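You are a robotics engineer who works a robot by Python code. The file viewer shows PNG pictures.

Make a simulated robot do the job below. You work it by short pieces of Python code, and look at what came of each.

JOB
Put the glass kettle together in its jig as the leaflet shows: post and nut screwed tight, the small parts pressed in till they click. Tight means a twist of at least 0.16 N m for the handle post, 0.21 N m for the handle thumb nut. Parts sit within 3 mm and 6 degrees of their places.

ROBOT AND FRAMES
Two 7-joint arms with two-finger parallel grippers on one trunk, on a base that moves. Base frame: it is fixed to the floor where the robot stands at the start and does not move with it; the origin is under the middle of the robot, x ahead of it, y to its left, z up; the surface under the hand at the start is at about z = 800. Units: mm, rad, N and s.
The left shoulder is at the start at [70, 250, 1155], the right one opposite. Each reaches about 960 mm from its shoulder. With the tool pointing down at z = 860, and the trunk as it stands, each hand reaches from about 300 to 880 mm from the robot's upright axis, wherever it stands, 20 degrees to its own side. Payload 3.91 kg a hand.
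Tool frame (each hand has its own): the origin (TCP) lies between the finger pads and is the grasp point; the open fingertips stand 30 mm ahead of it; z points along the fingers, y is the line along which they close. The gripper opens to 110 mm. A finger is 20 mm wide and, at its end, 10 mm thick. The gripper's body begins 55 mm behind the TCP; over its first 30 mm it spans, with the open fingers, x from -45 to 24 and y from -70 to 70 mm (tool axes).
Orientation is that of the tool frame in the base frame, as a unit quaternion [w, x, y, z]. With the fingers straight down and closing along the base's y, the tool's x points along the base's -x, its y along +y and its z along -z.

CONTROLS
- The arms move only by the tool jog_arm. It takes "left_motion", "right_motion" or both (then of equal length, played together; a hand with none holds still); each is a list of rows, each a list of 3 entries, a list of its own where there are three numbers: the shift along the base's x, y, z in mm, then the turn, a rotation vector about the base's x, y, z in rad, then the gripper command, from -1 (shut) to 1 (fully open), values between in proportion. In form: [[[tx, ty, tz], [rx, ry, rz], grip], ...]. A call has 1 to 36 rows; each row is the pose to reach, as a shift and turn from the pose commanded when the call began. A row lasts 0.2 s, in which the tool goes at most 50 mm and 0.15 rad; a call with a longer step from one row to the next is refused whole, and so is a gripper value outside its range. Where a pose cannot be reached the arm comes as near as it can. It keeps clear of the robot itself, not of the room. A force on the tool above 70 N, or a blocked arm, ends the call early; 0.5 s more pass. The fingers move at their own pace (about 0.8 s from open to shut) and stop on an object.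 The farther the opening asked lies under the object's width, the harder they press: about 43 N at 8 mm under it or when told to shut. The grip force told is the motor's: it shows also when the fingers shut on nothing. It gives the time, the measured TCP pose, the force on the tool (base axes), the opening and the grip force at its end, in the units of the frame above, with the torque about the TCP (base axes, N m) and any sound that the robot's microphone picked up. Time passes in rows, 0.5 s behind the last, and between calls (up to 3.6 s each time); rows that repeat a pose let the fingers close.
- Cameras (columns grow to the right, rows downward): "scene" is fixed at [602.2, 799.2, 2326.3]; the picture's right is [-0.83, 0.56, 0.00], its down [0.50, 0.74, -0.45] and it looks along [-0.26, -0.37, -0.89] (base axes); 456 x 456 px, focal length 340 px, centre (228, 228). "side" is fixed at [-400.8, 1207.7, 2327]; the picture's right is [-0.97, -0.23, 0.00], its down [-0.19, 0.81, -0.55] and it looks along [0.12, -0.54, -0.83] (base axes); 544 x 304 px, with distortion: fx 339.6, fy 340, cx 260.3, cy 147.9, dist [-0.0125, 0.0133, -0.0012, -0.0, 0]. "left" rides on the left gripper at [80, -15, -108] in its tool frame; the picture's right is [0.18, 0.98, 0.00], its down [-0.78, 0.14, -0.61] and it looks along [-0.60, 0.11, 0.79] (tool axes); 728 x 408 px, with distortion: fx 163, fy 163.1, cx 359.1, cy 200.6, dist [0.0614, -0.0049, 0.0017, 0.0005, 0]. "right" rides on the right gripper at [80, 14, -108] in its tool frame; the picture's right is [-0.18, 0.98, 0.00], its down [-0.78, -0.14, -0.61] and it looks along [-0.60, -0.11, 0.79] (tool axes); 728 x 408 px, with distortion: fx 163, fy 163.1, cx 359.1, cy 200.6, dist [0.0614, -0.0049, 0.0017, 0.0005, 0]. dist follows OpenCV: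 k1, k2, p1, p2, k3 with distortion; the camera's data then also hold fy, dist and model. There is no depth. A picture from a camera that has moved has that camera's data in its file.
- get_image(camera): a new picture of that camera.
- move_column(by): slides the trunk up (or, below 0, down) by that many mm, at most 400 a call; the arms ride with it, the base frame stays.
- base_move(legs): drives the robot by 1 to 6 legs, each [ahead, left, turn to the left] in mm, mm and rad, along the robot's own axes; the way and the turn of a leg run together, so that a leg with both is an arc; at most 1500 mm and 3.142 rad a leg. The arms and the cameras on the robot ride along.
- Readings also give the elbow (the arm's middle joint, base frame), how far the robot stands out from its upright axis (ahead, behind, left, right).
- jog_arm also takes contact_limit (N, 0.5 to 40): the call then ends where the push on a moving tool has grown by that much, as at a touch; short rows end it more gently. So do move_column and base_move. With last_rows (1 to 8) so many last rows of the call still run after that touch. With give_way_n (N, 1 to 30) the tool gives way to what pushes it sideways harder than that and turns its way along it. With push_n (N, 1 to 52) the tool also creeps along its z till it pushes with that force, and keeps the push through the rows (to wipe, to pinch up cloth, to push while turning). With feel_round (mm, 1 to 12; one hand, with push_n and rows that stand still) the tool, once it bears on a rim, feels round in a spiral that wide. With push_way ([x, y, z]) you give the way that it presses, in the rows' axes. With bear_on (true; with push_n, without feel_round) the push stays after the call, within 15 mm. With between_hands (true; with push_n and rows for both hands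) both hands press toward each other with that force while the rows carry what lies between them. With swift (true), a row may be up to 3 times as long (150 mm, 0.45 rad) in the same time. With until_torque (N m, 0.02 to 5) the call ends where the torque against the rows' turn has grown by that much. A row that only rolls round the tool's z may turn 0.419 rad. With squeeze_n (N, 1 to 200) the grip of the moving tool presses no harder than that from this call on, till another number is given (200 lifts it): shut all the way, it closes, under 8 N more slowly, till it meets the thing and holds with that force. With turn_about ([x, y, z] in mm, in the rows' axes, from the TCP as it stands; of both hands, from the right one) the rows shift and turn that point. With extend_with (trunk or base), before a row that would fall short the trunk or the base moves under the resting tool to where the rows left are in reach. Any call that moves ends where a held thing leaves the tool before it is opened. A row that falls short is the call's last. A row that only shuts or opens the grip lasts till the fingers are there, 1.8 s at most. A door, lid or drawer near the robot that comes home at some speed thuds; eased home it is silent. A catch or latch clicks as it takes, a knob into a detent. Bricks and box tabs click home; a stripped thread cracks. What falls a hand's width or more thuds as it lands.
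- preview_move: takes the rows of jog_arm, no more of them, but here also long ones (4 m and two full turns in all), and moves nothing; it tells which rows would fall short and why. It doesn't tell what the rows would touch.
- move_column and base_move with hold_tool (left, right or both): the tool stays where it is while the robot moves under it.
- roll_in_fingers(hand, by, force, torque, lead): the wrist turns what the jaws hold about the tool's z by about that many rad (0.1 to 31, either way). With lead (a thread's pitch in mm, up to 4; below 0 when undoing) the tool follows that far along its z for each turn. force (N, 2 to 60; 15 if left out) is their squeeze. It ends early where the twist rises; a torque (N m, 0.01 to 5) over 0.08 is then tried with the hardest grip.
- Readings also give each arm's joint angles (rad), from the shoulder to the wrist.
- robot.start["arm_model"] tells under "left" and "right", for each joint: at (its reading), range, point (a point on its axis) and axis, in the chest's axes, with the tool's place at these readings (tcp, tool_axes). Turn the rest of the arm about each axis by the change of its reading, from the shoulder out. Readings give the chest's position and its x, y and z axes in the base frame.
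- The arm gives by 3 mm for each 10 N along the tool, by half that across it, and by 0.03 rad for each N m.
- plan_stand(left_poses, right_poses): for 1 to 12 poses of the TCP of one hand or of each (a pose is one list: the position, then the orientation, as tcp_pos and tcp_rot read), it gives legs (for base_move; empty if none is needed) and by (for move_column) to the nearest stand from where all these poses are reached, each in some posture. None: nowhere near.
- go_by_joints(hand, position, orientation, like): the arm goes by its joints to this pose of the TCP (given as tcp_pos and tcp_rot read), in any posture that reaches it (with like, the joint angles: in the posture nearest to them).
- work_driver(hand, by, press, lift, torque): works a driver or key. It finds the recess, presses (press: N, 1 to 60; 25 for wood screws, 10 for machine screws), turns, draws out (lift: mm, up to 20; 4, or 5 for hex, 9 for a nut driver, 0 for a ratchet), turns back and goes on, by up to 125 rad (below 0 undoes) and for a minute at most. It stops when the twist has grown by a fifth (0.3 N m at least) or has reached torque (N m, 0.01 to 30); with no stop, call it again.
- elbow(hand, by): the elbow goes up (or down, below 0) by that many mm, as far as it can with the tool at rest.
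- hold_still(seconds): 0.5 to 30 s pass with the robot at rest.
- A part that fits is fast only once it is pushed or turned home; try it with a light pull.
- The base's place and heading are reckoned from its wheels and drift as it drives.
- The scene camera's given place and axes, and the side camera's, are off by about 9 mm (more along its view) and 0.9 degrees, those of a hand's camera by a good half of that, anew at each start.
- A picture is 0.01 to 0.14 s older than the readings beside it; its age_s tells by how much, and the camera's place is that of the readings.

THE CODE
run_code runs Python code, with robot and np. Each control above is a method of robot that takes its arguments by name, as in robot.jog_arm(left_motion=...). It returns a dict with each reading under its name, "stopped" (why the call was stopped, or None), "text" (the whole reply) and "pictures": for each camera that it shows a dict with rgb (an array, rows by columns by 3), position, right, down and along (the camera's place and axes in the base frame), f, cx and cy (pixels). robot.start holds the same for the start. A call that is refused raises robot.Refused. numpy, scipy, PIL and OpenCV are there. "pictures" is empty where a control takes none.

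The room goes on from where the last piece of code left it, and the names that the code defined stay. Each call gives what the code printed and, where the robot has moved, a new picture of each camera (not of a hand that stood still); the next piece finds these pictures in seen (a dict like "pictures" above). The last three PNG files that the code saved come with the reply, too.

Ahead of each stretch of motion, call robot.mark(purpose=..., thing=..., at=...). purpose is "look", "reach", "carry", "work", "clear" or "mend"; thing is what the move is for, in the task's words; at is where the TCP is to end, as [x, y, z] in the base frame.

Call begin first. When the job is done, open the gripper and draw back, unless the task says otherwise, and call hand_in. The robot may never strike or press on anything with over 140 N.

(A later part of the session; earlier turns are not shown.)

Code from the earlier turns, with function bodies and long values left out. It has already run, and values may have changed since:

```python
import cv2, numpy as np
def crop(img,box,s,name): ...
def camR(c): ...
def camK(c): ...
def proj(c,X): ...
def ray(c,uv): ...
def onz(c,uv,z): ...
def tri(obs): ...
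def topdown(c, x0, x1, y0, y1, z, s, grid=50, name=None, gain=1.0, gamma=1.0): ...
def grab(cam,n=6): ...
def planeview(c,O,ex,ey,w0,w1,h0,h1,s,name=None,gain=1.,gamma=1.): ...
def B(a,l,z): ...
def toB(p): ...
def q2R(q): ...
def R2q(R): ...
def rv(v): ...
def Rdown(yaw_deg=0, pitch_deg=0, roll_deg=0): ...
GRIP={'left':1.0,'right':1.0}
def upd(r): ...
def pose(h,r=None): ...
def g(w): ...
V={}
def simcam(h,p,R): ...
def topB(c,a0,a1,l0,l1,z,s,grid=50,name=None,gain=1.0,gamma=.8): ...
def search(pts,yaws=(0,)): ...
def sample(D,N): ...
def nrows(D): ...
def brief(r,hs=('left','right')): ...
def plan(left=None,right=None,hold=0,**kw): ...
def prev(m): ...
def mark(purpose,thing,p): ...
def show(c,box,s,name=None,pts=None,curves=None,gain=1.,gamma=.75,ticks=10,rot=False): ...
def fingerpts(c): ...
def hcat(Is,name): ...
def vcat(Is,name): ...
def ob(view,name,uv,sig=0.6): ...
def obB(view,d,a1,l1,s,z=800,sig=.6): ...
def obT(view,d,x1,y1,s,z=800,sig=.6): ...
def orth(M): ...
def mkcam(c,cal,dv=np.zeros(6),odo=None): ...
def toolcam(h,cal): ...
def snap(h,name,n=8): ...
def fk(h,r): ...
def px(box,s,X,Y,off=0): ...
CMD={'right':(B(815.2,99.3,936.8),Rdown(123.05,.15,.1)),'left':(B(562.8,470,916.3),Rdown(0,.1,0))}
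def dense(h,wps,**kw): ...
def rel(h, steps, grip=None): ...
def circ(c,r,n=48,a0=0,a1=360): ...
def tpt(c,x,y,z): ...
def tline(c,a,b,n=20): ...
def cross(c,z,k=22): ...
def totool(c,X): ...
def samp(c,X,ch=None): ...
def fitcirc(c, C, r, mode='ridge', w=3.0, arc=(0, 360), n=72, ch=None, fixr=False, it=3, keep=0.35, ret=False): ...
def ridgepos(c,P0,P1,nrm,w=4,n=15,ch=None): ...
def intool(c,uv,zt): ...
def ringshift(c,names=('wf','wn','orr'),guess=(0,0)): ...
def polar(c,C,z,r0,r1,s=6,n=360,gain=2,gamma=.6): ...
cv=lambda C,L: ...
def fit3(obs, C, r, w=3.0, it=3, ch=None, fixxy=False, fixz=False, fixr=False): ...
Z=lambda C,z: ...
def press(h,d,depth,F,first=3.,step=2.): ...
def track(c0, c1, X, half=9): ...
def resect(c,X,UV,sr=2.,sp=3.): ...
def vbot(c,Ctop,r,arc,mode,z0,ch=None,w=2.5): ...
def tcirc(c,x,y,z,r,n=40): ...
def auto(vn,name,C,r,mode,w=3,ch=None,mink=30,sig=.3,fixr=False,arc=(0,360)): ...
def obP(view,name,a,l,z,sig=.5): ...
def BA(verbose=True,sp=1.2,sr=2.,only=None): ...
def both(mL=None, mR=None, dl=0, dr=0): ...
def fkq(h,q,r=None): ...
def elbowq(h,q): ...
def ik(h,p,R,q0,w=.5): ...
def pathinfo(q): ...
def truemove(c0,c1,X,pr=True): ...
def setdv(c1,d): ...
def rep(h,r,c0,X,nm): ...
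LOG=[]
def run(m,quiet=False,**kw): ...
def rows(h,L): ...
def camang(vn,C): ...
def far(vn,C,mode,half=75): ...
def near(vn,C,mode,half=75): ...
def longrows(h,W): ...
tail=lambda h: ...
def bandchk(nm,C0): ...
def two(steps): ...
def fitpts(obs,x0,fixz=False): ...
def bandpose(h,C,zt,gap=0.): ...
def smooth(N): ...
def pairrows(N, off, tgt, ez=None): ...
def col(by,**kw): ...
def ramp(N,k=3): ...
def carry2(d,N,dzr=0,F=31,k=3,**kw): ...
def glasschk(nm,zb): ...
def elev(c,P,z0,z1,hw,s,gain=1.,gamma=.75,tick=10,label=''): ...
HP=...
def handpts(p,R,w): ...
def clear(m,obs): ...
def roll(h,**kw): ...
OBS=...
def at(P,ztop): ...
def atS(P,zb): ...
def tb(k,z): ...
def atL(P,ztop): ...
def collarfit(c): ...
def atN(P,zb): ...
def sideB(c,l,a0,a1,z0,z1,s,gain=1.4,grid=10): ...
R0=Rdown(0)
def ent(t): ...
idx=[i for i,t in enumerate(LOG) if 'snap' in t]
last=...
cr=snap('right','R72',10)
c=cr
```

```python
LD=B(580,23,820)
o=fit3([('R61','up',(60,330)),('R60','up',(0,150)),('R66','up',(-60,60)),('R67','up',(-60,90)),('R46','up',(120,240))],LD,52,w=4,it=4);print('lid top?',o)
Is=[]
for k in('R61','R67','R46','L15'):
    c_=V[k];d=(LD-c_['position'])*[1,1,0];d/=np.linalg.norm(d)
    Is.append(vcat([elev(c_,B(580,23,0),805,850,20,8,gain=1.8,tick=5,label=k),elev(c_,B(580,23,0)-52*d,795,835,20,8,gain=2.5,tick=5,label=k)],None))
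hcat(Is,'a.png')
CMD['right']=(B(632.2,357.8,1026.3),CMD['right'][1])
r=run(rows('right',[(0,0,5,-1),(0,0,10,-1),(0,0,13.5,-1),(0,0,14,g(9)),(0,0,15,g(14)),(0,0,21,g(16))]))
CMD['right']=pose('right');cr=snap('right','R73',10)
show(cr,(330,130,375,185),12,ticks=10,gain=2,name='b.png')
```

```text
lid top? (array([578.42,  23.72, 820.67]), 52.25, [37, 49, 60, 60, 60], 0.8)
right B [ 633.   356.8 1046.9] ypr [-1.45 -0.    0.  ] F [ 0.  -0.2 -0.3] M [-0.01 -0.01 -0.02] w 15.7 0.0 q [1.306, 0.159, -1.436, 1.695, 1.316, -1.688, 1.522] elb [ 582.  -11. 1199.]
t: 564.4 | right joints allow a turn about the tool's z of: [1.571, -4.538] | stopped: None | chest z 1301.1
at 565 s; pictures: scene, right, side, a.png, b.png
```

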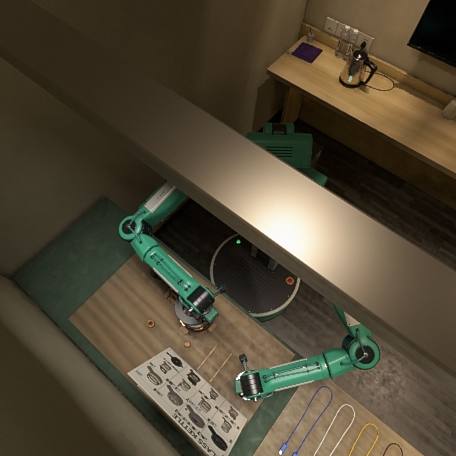

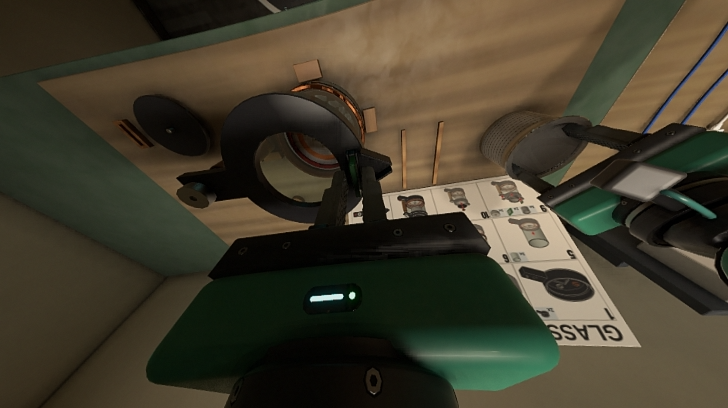

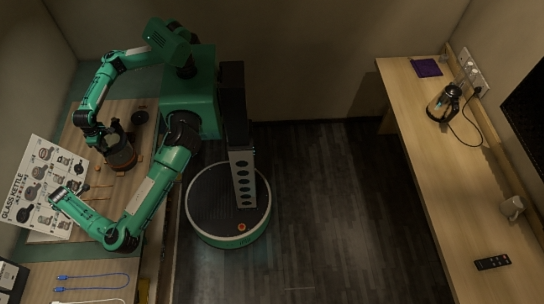

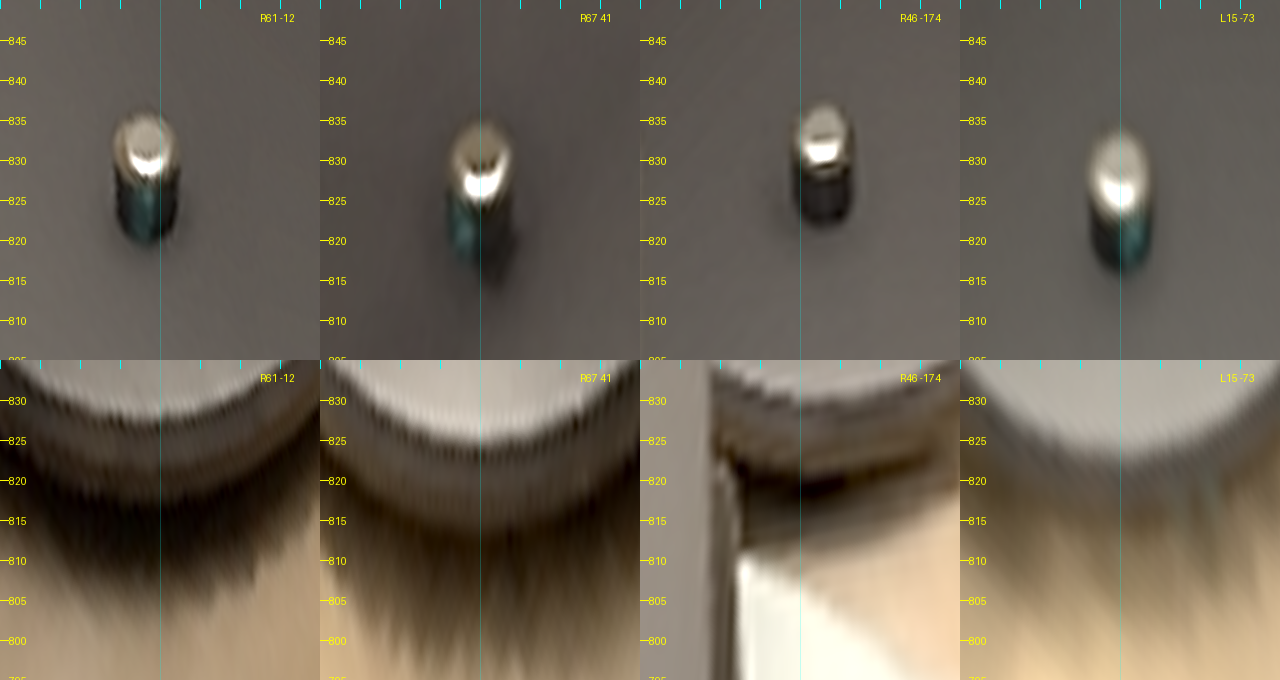

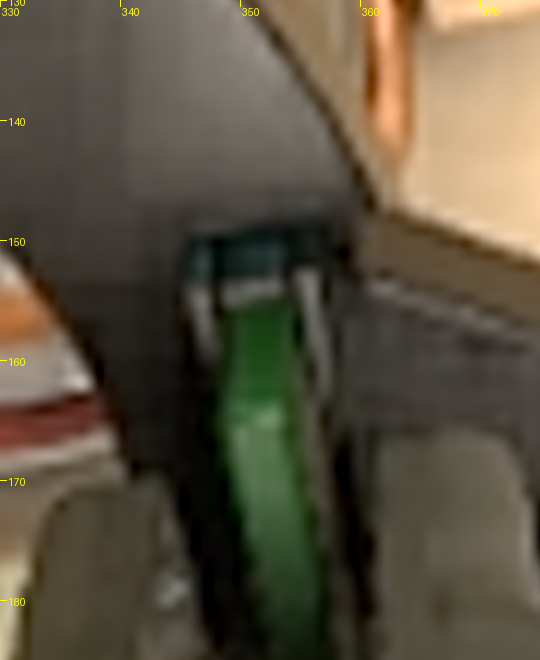

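```python
pr,Rr=CMD['right'];pl,Rl=CMD['left'];LD=B(579,24.2,823);KC=B(630.3,295.5,0)
mR=plan(right=[(pr+[0,0,26],Rr,g(18),14),(B(600,100,1062),R0,g(22),45),(Z(LD,960),R0,g(24),42),(Z(LD,888),R0,g(24),24)],blend=[10,40,30])
mL=plan(left=[(pl+[0,0,14],Rl,g(76),5),(pl+[0,0,70],Rl,g(76),22),(B(675,480,1145),Rl,g(76),36),(Z(KC,1145)+B(0,25,0),Rl,g(76),32),(Z(KC,1143),Rl,g(76),10)],blend=[0,30,60,10])
m=both(mL,mR);OBS['filt']=(B(631,358,1025),18);OBS.pop('filter');clear({'right_motion':m['right_motion']},OBS)
for a,b in zip(m['left_motion'],m['right_motion']): print(toB(pl+a[0]-[0,0,106]).round(0),int(np.linalg.norm(pl+a[0]-pr-b[0])),end=' ')
pv=robot.preview_move(**m)['text'];print(pv)
if 'every row' in pv:
    mark('carry','infuser basket',Z(KC,1018))
    r=run(m);cl=snap('left','L54',10);cr=snap('right','R74',10)
    hcat([show(cl,(290,80,430,230),5,ticks=20,gain=1.4,curves=[circ(Z(KC,994.2),47),circ(Z(KC,994.2),75)]),show(cr,(325,130,385,195),10,ticks=10,gain=1.5,curves=[circ(Z(LD,832),3),circ(LD,4)])],'a.png')
```

```text
right glass [26, 39, 43, 41, 39, 37, 52, 89, 89, 113, 134, 139, 140, 140, 140, 140, 140, 140, 140, 140, 140]
right stud [114, 115, 101, 63, 27, 25, 23, 52, 75, 76, 97, 102, 102, 102, 102, 102, 102, 102, 102, 102, 102]
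right lid [254, 259, 229, 205, 203, 201, 199, 190, 163, 131, 97, 73, 49, 32, 24, 24, 24, 24, 24, 24, 24]
right tab [97, 102, 72, 41, 39, 37, 35, 37, 61, 55, 76, 81, 81, 81, 81, 81, 81, 81, 81, 81, 81]
right slot [11, 24, 28, 41, 78, 110, 136, 178, 208, 232, 253, 258, 258, 258, 258, 258, 258, 258, 258, 258, 258]
right nut [103, 111, 91, 58, 23, 21, 19, 43, 63, 62, 83, 88, 88, 88, 88, 88, 88, 88, 88, 88, 88]
right filt [-3, 9, 13, 43, 74, 95, 138, 180, 210, 234, 255, 260, 260, 260, 260, 260, 260, 260, 260, 260, 260]
[716. 642. 810.] 327 [716. 642. 815.] 332 [716. 642. 820.] 363 [716. 642. 836.] 397 [716. 642. 858.] 432 [714. 635. 880.] 463 [708. 613. 906.] 480 [702. 588. 931.] 494 [696. 564. 955.] 500 [690. 539. 980.] 507 [ 684.  515. 1004.] 517 [ 676.  486. 1024.] 509 [ 668.  457. 1035.] 496 [ 660.  427. 1039.] 480 [ 652.  397. 1039.] 458 [ 643.  367. 1039.] 433 [ 635.  337. 1039.] 408 [ 631.  316. 1039.] 391 [ 630.  306. 1038.] 384 [ 630.  299. 1037.] 378 [ 630.  295. 1037.] 375 every row is in reach
left B [ 630.3  294.6 1140.6] ypr [44.83 -0.    0.  ] F [-0.3  0.1 -1.6] M [-0.01  0.01 -0.02] w 63.7 0.0 q [1.459, 0.36, -1.356, 1.868, 1.517, -1.768, 2.279] elb [ 580.  656. 1262.]
right B [577.6  22.5 889. ] ypr [ 0.04 -0.1   0.13] F [-0.  -0.1 -0.1] M [0.   0.   0.05] w 24.8 0.0 q [0.995, 0.984, -1.506, 2.042, 1.091, -1.347, 1.094] elb [ 395. -285. 1170.]
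t: 572.6 | left joints allow a turn about the tool's z of: [5.236, -0.698] | right joints allow a turn about the tool's z of: [1.92, -4.189] | stopped: None | chest z 1299.9
at 575 s; pictures: scene, right, left, side, a.png
```

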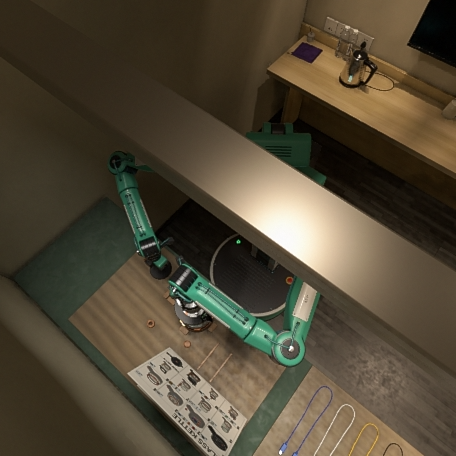

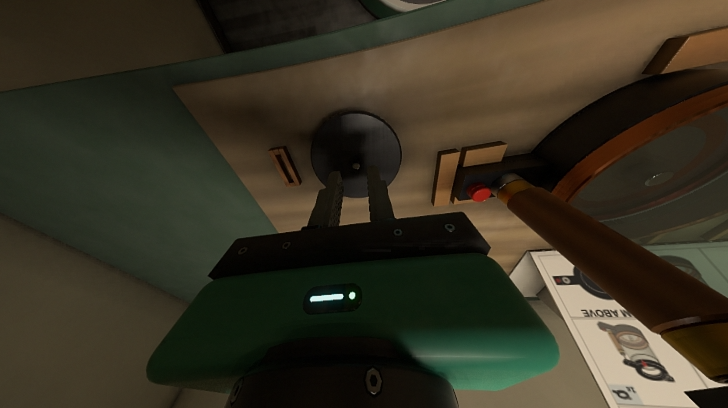

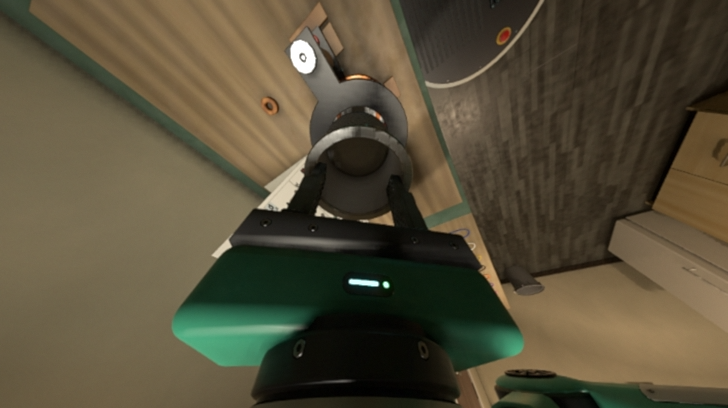

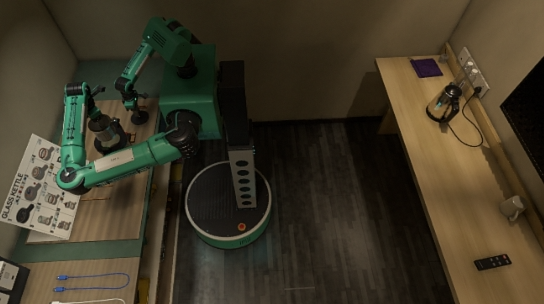

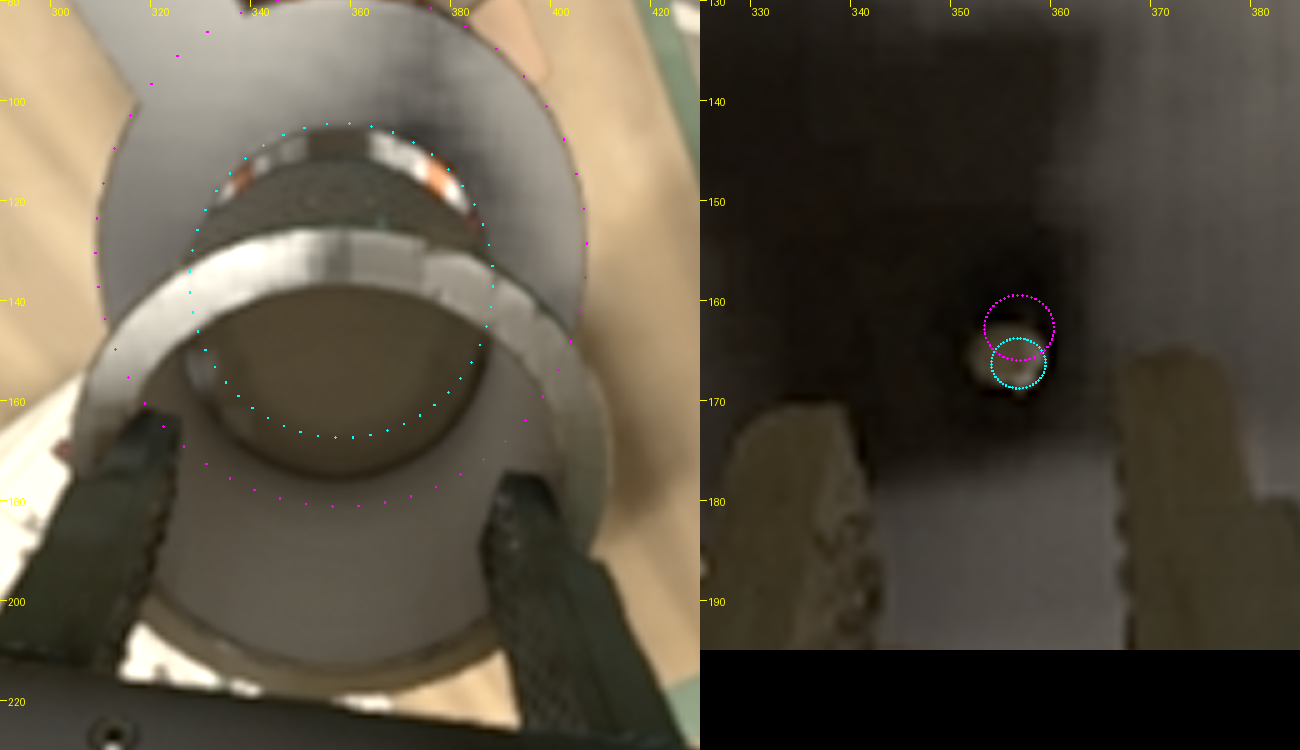

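```python
c=cl
oh=fit3([(c,'up',(150,300))],Z(KC,994.2),47,w=4,it=3,fixz=True,fixr=True);oo=fit3([(c,'abs',(125,245)),(c,'abs',(292,345))],Z(KC,994.2),75.2,w=4,it=3,fixz=True);print('hole',oh,'rim',oo)
for k in('L53','L54'):
    c=V[k];f=fit3([(c,'up',(-60,150))],tpt(c,0,0,104),41,w=4,it=3,fixz=True);t=fit3([(c,'dn',(160,290))],tpt(c,0,0,20.5),51,w=3,it=3,fixz=True);b=fit3([(c,'up',(190,260))],tpt(c,0,0,106),44,w=3,it=3,fixz=True,fixr=True)
    print(k,'floor',f,totool(c,B(*f[0])).round(1),'\n top',t,totool(c,B(*t[0])).round(1),'\n bottom',b,totool(c,B(*b[0])).round(1))
ol=fit3([(cr,'up',(60,300))],Z(LD,821),52.2,w=4,it=3,fixz=True);print('lid',ol,'peg',toB(onz(cr,np.array([355.7,165.6]),831)).round(1))
```

```text
hole (array([630.43, 295.91, 994.2 ]), 47.0, [31], 0.14) rim (array([630.02, 295.33, 994.2 ]), 75.24, [37, 48], 0.13)
L53 floor (array([716.12, 642.35, 808.4 ]), 42.41, [30], 0.26) [ -0.3   1.8 104. ] 
 top (array([716.28, 641.08, 891.9 ]), 50.51, [44], 0.09) [ 0.5  0.7 20.5] 
 bottom (array([715.71, 639.58, 806.4 ]), 44.0, [58], 0.19) [1.90e+00 1.00e-01 1.06e+02]
L54 floor (array([ 630.49,  293.45, 1036.6 ]), 42.03, [41], 0.12) [  0.7  -0.9 104. ] 
 top (array([ 629.6 ,  294.73, 1120.1 ]), 50.45, [41], 0.08) [ 0.4  0.6 20.5] 
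 bottom (array([ 629.74,  292.84, 1034.6 ]), 44.0, [39], 0.09) [  1.6  -0.8 106. ]
lid (array([578.27,  22.88, 821.  ]), 51.73, [46], 0.13) peg [578.3  23.  831. ]
at 575 s; pictures: none, as the robot has not moved
```

```python
e=toB(CMD['left'][0]-pose('left')[0]);print(e.round(2))
d=np.array([0,1.7])-e[:2]*.7
zs=list(np.arange(5,116,5.))+[118,120.5,122.5,124.5,126.5,128.5,130.5]
mL=rel('left',[(d[0]*min(1,(i+1)/2),d[1]*min(1,(i+1)/2),-z) for i,z in enumerate(zs)])
LD=B(578.3,23,823);dr=toB(Z(LD,857.3)-CMD['right'][0]);s=np.r_[ramp(12,3),np.ones(len(zs)-12)]
mR=rel('right',[(dr[0]*min(1,x*3),dr[1]*min(1,x*3),dr[2]*x) for x in s])
r=run({**mL,**mR},contact_limit=5)
cl=snap('left','L55',10);cr=snap('right','R75',10)
hcat([show(cl,(250,60,470,240),3.4,ticks=20,gain=1.4,curves=[circ(Z(KC,994.2),75)]),show(cr,(325,140,385,205),10,ticks=10,gain=2,curves=[circ(Z(LD,832),3),circ(LD,4)])],'a.png')
```

```text
[-0.01  0.59  1.56]
left B [ 632.1  296.7 1016.3] ypr [44.83 -0.08  0.31] F [0.5 0.5 1.8] M [0.07 0.06 0.  ] w 63.7 0.1 q [1.288, 0.377, -1.499, 1.836, 1.307, -1.606, 2.234] elb [ 565.  661. 1204.]
right B [577.4  24.7 857. ] ypr [0.04 0.02 0.11] F [ 0.2 -0.6 -0.4] M [ 0.02 -0.01  0.02] w 24.8 0.0 q [0.941, 0.955, -1.527, 1.981, 1.035, -1.292, 1.087] elb [ 394. -279. 1158.]
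t: 583.5 | left joints allow a turn about the tool's z of: [5.236, -0.873] | right joints allow a turn about the tool's z of: [3.142, -4.363] | stopped in row 30 (left hand): the force on the tool changed by as much as was asked; the commanded pose now lies on the row's line, as far along as the tool got | stopped: stopped in row 30 (left hand): the force on the tool changed by as much as was asked; the commanded pose now lies on the row's line, as far along as the tool got | chest z 1303.9
at 587 s; pictures: scene, right, left, side, a.png
```

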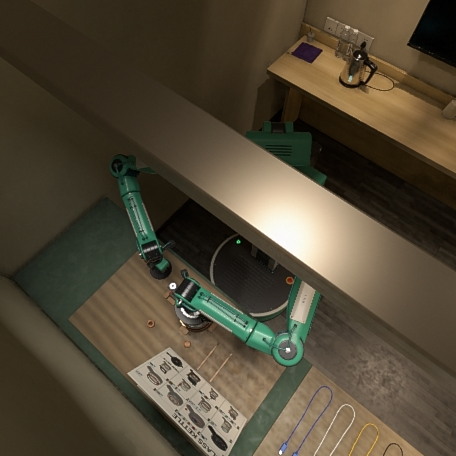

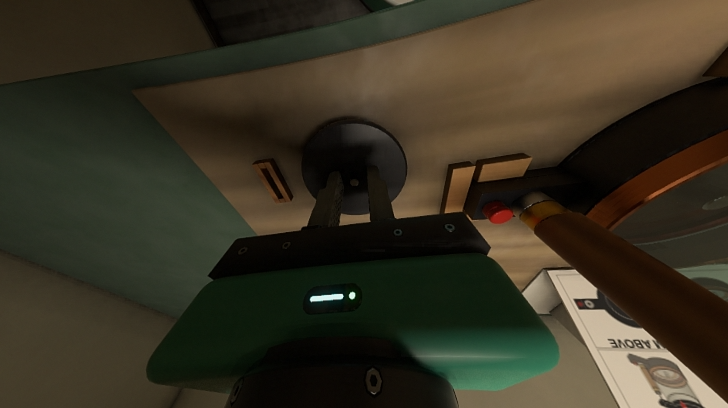

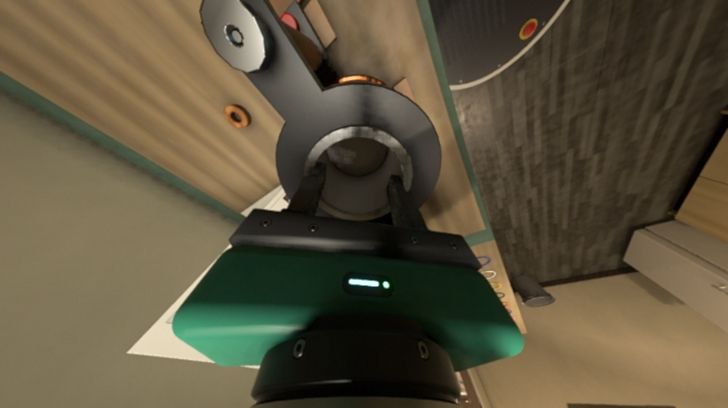

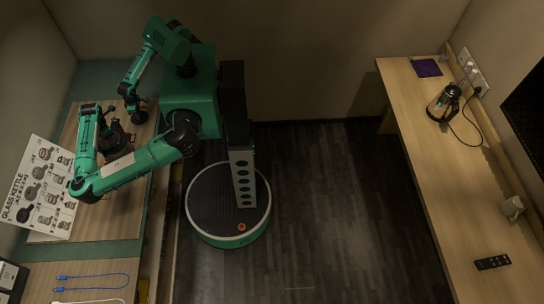

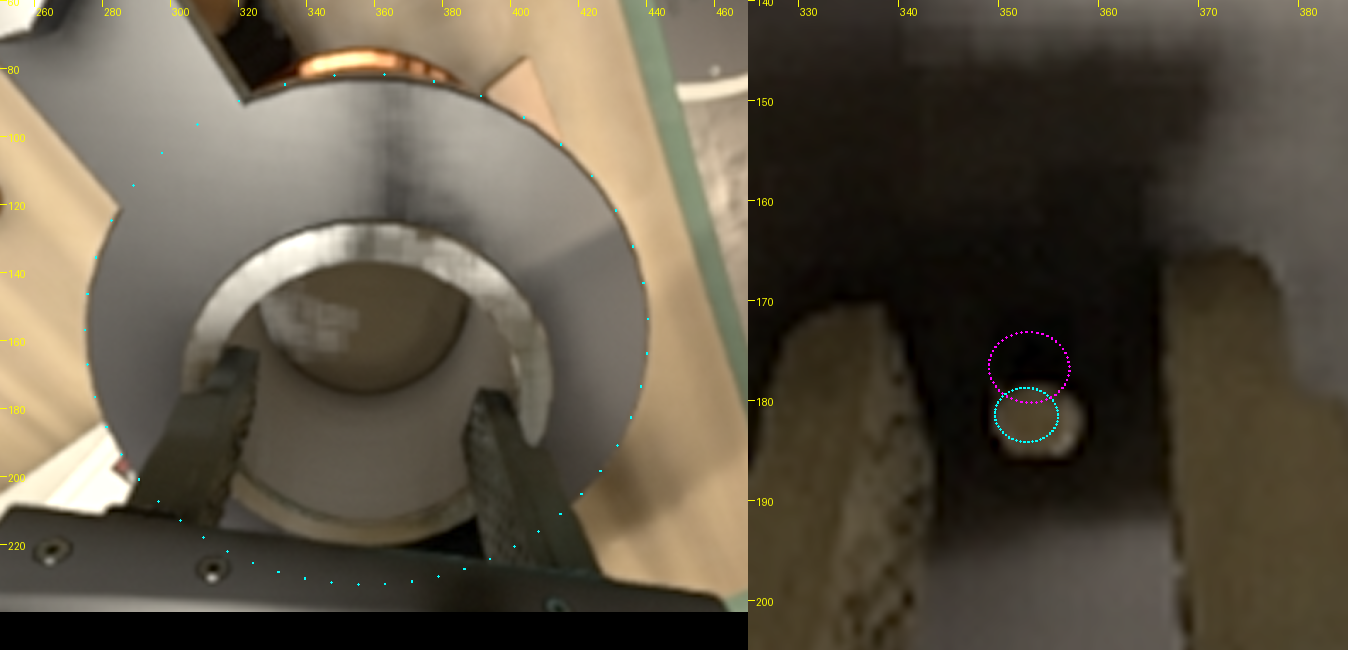

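```python
c=cl
oo=fit3([(c,'abs',(125,245)),(c,'abs',(292,345))],Z(KC,994.2),75.2,w=4,it=3,fixz=True);t=fit3([(c,'dn',(160,290))],tpt(c,0,0,20.5),50.5,w=3,it=3,fixz=True);print(oo,t)
KN=B(755,345,806)
hcat([elev(k,KN,795,850,25,7,gain=1.4,tick=5,label=k) for k in('b5r','b6r','L47','R48','R50')],'a.png')
```

```text
(array([630.45, 296.23, 994.2 ]), 75.34, [38, 55], 0.13) (array([631.5 , 297.18, 995.8 ]), 50.76, [44], 0.03)
at 587 s; pictures: a.png
```

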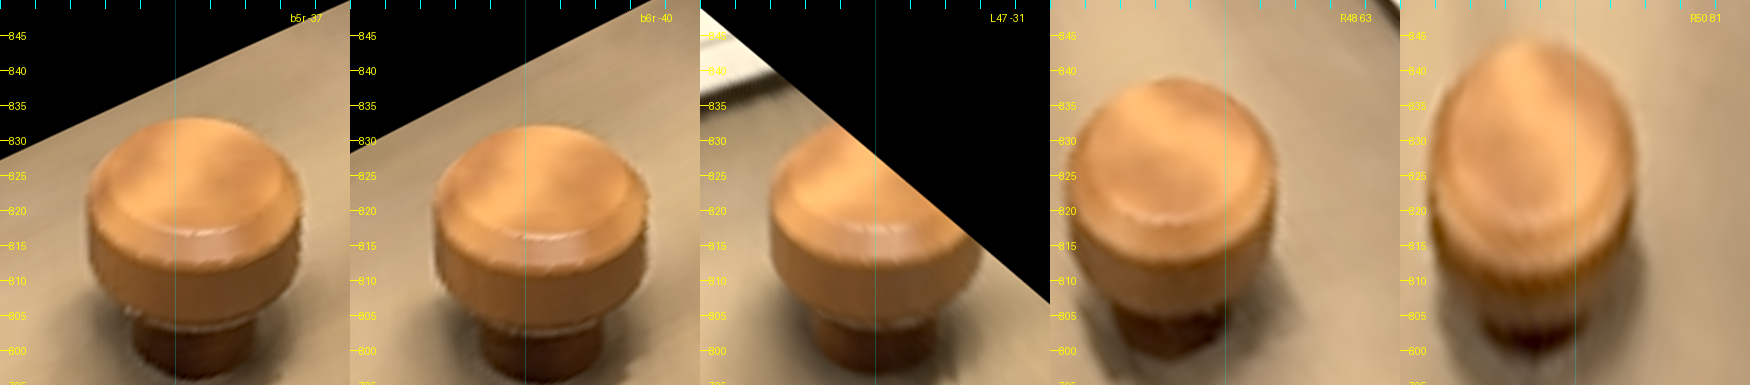

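```python
pr,Rr=CMD['right'];pl,Rl=CMD['left'];KN=B(748.5,347.5,830);RK=Rdown(-156,8);KT=np.array([0,0,24.5])
uo=B(np.cos(np.radians(24)),np.sin(np.radians(24)),0)
def atK(P,zc): return Z(P,zc)-RK@KT
mo=rows('left',[(-.5,-.5,0,g(57)),(-.5,-.5,0,g(50))]);GRIP['left']=g(50)
mL=plan(left=[(pl+[0,0,50],Rdown(20),g(46),20),(B(720,350,1085),Rdown(-75,2),g(46),35),(atK(KN,1020)+uo*14,Rdown(-150,8),g(46),35),(atK(KN,905)+uo*10,RK,g(46),32),(atK(KN,866),RK,g(46),16)],blend=[15,30,30,15])
mL['left_motion']=mo['left_motion']+mL['left_motion']
mR=rows('right',[(0,-.4,0,g(14)),(0,-.4,0,-1),(0,-.4,0,-1),(0,-.4,0,-1),(0,-.4,0,-1),(0,-.4,0,-1),(0,-.4,0,-1),(0,-.4,0,-1),(0,-.4,0,-1),(0,-.4,3,-1),(0,-.4,10,-1),(0,-.4,22,-1),(0,-.4,34,-1),(0,-.4,40,-1)])
m=both(mL,mR)
OBS={'collar':(Z(KC,997),76),'spout':(B(631,372,1007),27),'filt':(B(631,358,1025),18),'nut':(B(627,183,1011),15)}
HP=np.r_[HP,[[45*np.cos(a),45*np.sin(a),z] for a in np.arange(0,6.28,.5) for z in(-135,-160,-190)]]
clear({'left_motion':m['left_motion']},OBS)
print('leaflet',[int(min(((806+(W[2]-806)*.566-W[0])*.87 if W[2]<1080 and W[1]>270 else 999) for W in toB(handpts(pl+a[0],rv(a[1])@Rl,46)))) for a in m['left_motion'][-12:]])
m2={'left_motion':m['left_motion']+[[(atK(KN,822.5)-pl).tolist(),m['left_motion'][-1][1],0]]}
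print(len(m['left_motion']),robot.preview_move(**m2)['text'] if len(m2['left_motion'])<=36 else 'long')
```

```text
left collar [-13, -13, -5, 10, 25, 34, 37, 39, 40, 42, 43, 45, 46, 48, 49, 50, 49, 48, 46, 44, 41, 38, 36, 32, 32, 38, 45, 50, 54, 42, 30, 27, 23, 21, 19]
left spout [17, 17, 17, 15, 15, 24, 27, 29, 30, 32, 33, 35, 36, 38, 40, 40, 40, 38, 36, 38, 43, 47, 50, 53, 55, 60, 66, 71, 63, 48, 48, 46, 42, 39, 38]
left filt [15, 15, 11, 10, 8, 6, 9, 11, 12, 14, 22, 31, 35, 33, 31, 31, 32, 36, 40, 45, 46, 48, 53, 58, 63, 71, 76, 75, 60, 60, 61, 59, 55, 52, 51]
leaflet [133, 129, 125, 123, 121, 103, 67, 52, 42, 37, 34, 33]
35 left hand would fall short: row 27, 28, 29, 30, 31, 32, 33, 34, 35, 36 (row 27: joint 3, 7 at its end (1 is at the shoulder); short by 3.0 mm and 1.518 rad; another posture of the arm reaches the last pose; with extend_with the robot looks for a place from which the rows are in reach)
at 589 s; pictures: scene, side
```

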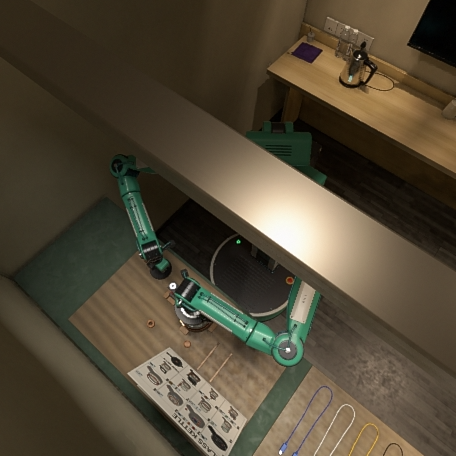

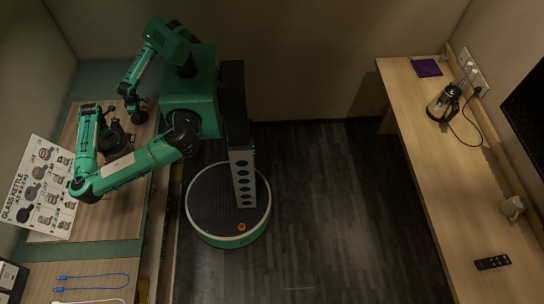

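```python
def unwrap(m):
    for k in m:
        pv=np.zeros(3);out=[]
        for row in m[k]:
            r_=np.array(row[1],float);n=np.linalg.norm(r_)
            if n>1:
                r2=r_*(1-2*np.pi/n)
                if np.linalg.norm(r2-pv)<np.linalg.norm(r_-pv): r_=r2
            pv=r_;out.append([row[0],r_.round(5).tolist(),row[2]])
        m[k]=out
    return m
mL=plan(left=[(pl+[0,0,62],Rdown(15),g(46),20),(B(725,335,1090),Rdown(-75,2),g(46),35),(atK(KN,1020)+uo*14,Rdown(-150,8),g(46),35),(atK(KN,905)+uo*10,RK,g(46),36),(atK(KN,866),RK,g(46),18)],blend=[15,30,30,15],astep=.14)
mL['left_motion']=mo['left_motion']+mL['left_motion']
m=unwrap(both(mL,mR));clear({'left_motion':m['left_motion']},OBS)
m2={'left_motion':m['left_motion']+[[(atK(KN,822.5)-pl).tolist(),m['left_motion'][-1][1],0]]}
pv=robot.preview_move(**m2)['text'];print(len(m['left_motion']),pv)
if 'every row' in pv:
    mark('reach','lid',pose('right')[0])
    r=run(m,squeeze_n=43);cl=snap('left','L56',10);cr=snap('right','R76',10)
    hcat([show(cl,(320,125,400,205),8,ticks=10,gain=1.2,curves=[circ(Z(KN,827),15),circ(KN,12)]),show(cr,(290,105,420,230),5,ticks=10,gain=2,curves=[tcirc(cr,-1.6,-.3,36,52)])],'a.png')
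```

```text
left collar [-13, -13, -4, 11, 27, 42, 47, 49, 50, 51, 52, 53, 54, 55, 56, 56, 55, 53, 50, 47, 44, 40, 36, 32, 33, 40, 47, 54, 52, 30, 28, 24, 21, 19]
left spout [17, 17, 17, 15, 17, 32, 37, 39, 40, 41, 42, 43, 44, 46, 46, 46, 45, 43, 43, 45, 49, 54, 55, 55, 59, 64, 69, 76, 48, 48, 47, 43, 40, 38]
left filt [15, 15, 11, 10, 8, 14, 19, 21, 22, 23, 25, 35, 43, 42, 41, 40, 41, 44, 47, 51, 51, 53, 57, 62, 67, 74, 78, 62, 60, 61, 60, 56, 53, 51]
34 every row is in reach
left B [750.4 348.2 887.1] ypr [-155.92    8.16   -0.38] F [-0.2 -0.5  0.1] M [ 0.01 -0.01 -0.03] w 47.0 0.0 q [1.216, 0.344, -1.604, 1.295, 1.424, -1.367, -1.756] elb [ 557.  649. 1170.]
right B [577.8  23.7 897. ] ypr [ 0.04 -0.2   0.26] F [ 1.3 -0.7 -0.3] M [ 0.03 -0.01  0.02] w 6.7 42.8 q [0.988, 0.988, -1.489, 2.051, 1.094, -1.36, 1.093] elb [ 393. -289. 1172.]
t: 598.5 | left joints allow a turn about the tool's z of: [1.222, -5.411] | right joints allow a turn about the tool's z of: [1.92, -4.189] | stopped: None | chest z 1302.4
at 599 s; pictures: scene, right, left, side, a.png
```

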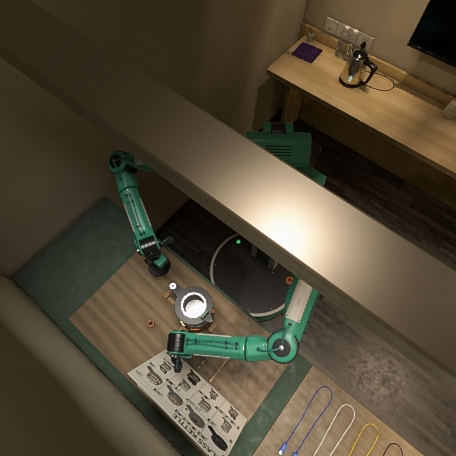

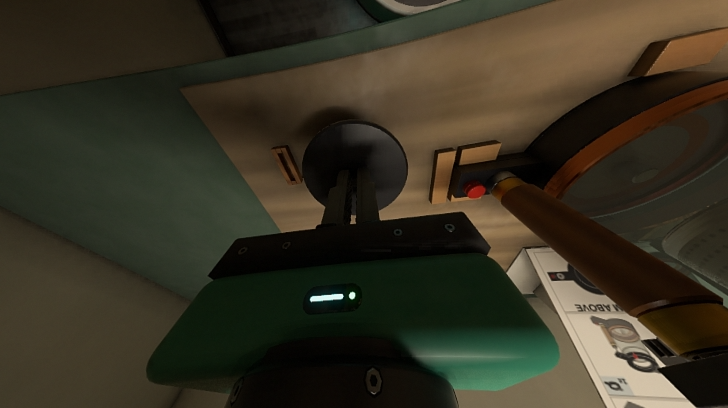

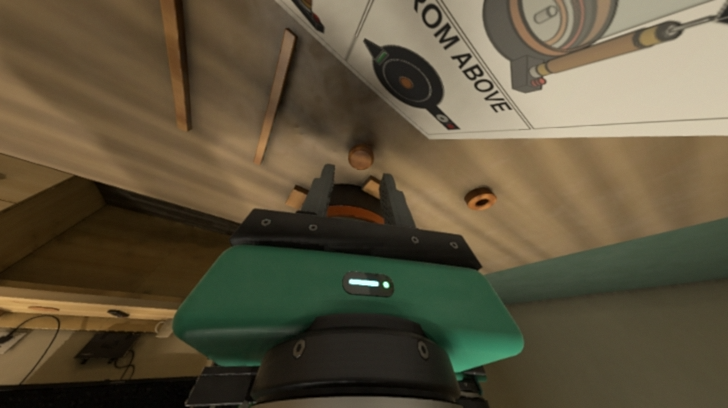

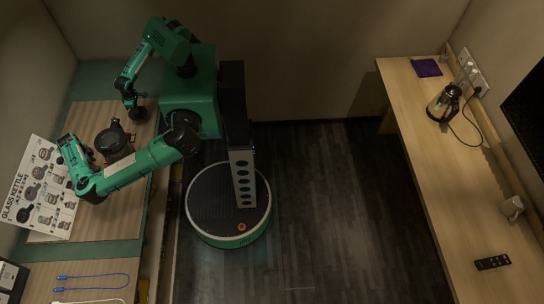

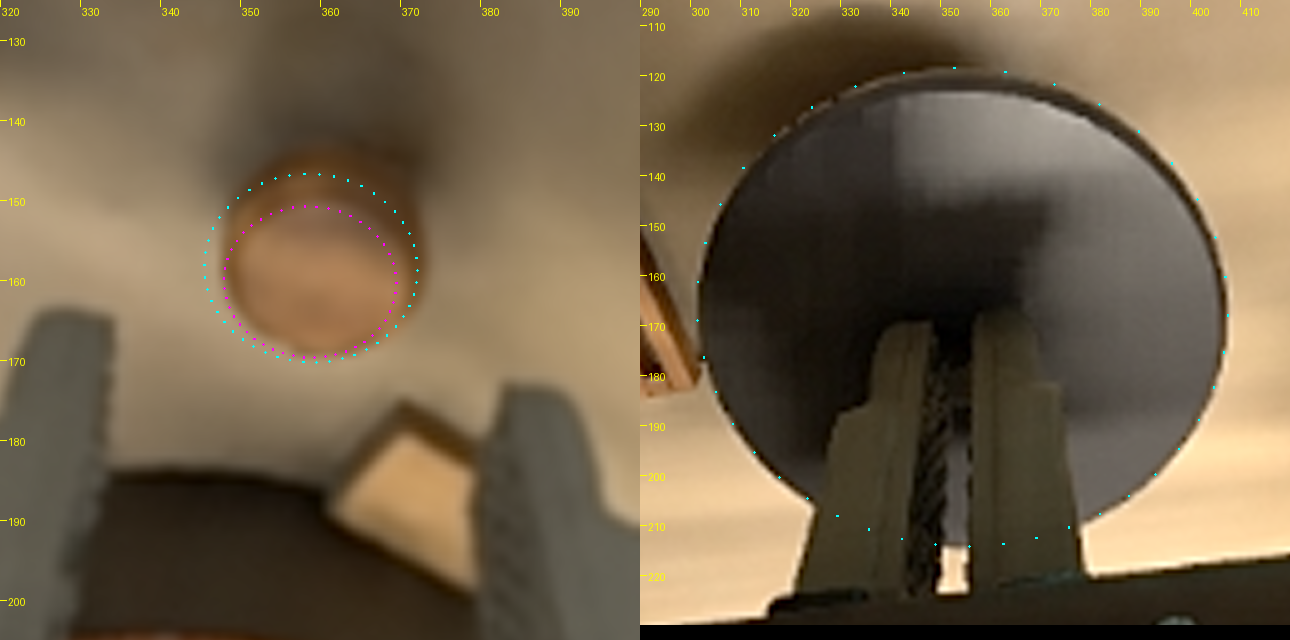

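```python
uv=proj(cl,Z(KN,827)[None])[0]+[1.7,-.3];KN=onz(cl,uv,827);print(toB(KN).round(1))
m=plan(left=[(atK(KN,852),RK,g(44),8),(atK(KN,829),RK,g(42),11),(atK(KN,822.5),RK,g(40),4)],blend=3)
last=m['left_motion'][-1];m['left_motion']+=[[last[0],last[1],last[2]],[last[0],last[1],-1]]
mark('reach','wooden knob',atK(KN,822.5))
r=run(m,squeeze_n=43);cl=snap('left','L57',10);c=cl
show(cl,(325,145,395,210),9,name='a.png',ticks=10,gain=1.4,curves=[circ(Z(KN,827),15),circ(Z(KN,830),12),circ(Z(KN,818),15)])
print(totool(c,Z(KN,827)).round(1),totool(c,Z(KN,806.2)).round(1))
```

```text
[749.9 346.2 827. ]
left B [751.6 347.8 846.8] ypr [-156.08    8.08   -0.22] F [0.4 0.7 0.2] M [ 0.01  0.03 -0.02] w 28.3 43.3 q [1.171, 0.311, -1.632, 1.208, 1.41, -1.302, -1.799] elb [ 555.  638. 1151.]
t: 600.6 | left joints allow a turn about the tool's z of: [1.047, -4.887] | stopped: None | chest z 1305.9
[ 0.7  0.9 19.9] [ 3.6  1.  40.5]
at 601 s; pictures: scene, left, side, a.png
```

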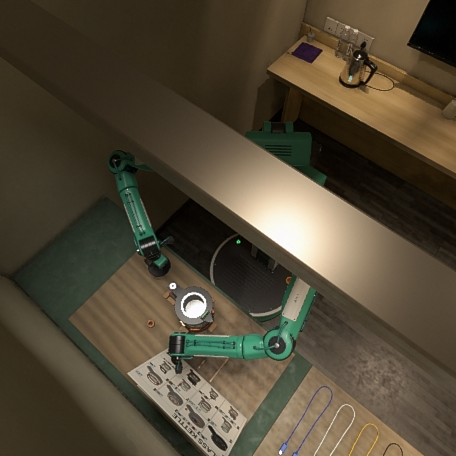

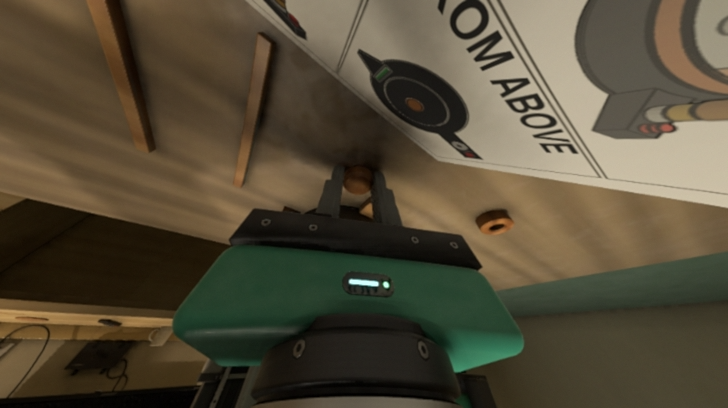

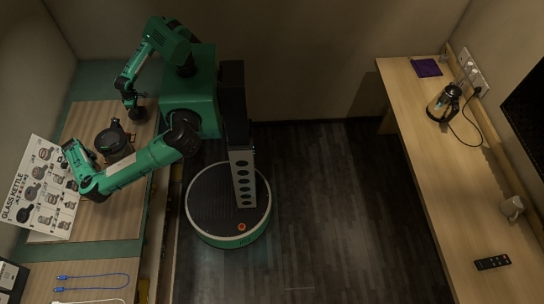

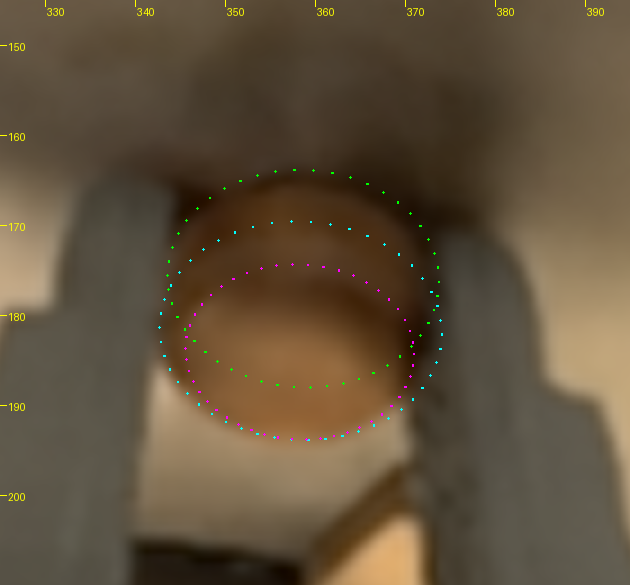

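```python
pr,Rr=CMD['right'];pl,Rl=CMD['left'];BC=B(631.3,296.6,995.8);LT=np.array([-1.6,-.3,50.8])
def atD(P,zb): return Z(P,zb)-Rr@LT
mL=plan(left=[(pl+[0,0,40]+uo*8,Rl,-1,18),(Z(pl,1000)+uo*14+B(0,25,0),Rl,-1,38),(B(725,480,1075),Rl,-1,36)],blend=[15,40])
mR=plan(right=[(atD(B(590,75,0),1030),Rr,-1,34),(atD(BC,1032)+B(0,-30,0),Rr,-1,30),(atD(BC,1028),Rr,-1,10)],blend=[40,10])
m=both(mL,mR,dr=1);clear({'left_motion':m['left_motion']},OBS)
for a,b in zip(m['left_motion'],m['right_motion']): print(toB(pr+b[0]-[0,0,51]).round(0),int(np.linalg.norm(pl+a[0]-pr-b[0])),end=' ')
pv=robot.preview_move(**m)['text'];print(pv)
if 'every row' in pv:
    mark('carry','lid',atD(BC,987))
    r=run(m);cl=snap('left','L58',10);cr=snap('right','R77',10)
    hcat([show(cr,(270,70,450,230),5,ticks=20,gain=1.8,curves=[tcirc(cr,-1.6,-.3,36,52),circ(BC,50.5),circ(Z(KC,994.2),75)]),show(cl,(325,145,395,210),8,ticks=10,gain=1.4)],'a.png')
```

```text
left collar [21, 25, 28, 33, 38, 54, 71, 81, 95, 107, 113, 113, 113, 113, 113, 113, 113, 113]
[578.  24. 846.] 371 [579.  29. 863.] 369 [580.  37. 894.] 366 [582.  46. 925.] 365 [584.  55. 956.] 364 [586.  63. 987.] 366 [ 589.   77. 1016.] 368 [ 594.  102. 1029.] 360 [ 600.  130. 1030.] 350 [ 606.  158. 1031.] 336 [ 612.  186. 1031.] 315 [ 618.  213. 1031.] 287 [ 624.  241. 1032.] 259 [ 629.  268. 1031.] 233 [ 630.  277. 1030.] 224 [ 630.  286. 1029.] 215 [ 630.  293. 1028.] 209 [ 630.  297. 1028.] 206 every row is in reach
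left B [ 724.9  477.6 1075.9] ypr [-155.94    8.34   -0.2 ] F [-0.5 -0.8 -0.1] M [-0.03 -0.01  0.01] w 28.3 43.4 q [1.443, 0.709, -1.491, 1.665, 1.611, -1.606, -1.761] elb [ 514.  780. 1267.]
right B [ 629.1  294.4 1077.7] ypr [ 0.04 -0.1   0.13] F [ 0.3 -0.4 -0.5] M [-0.01  0.    0.01] w 6.7 43.1 q [1.325, 0.309, -1.386, 1.833, 1.368, -1.73, 1.478] elb [ 575.  -68. 1210.]
t: 605.3 | left joints allow a turn about the tool's z of: [1.222, -4.712] | right joints allow a turn about the tool's z of: [1.571, -4.363] | stopped: None | chest z 1303.6
at 605 s; pictures: scene, right, left, side, a.png
```

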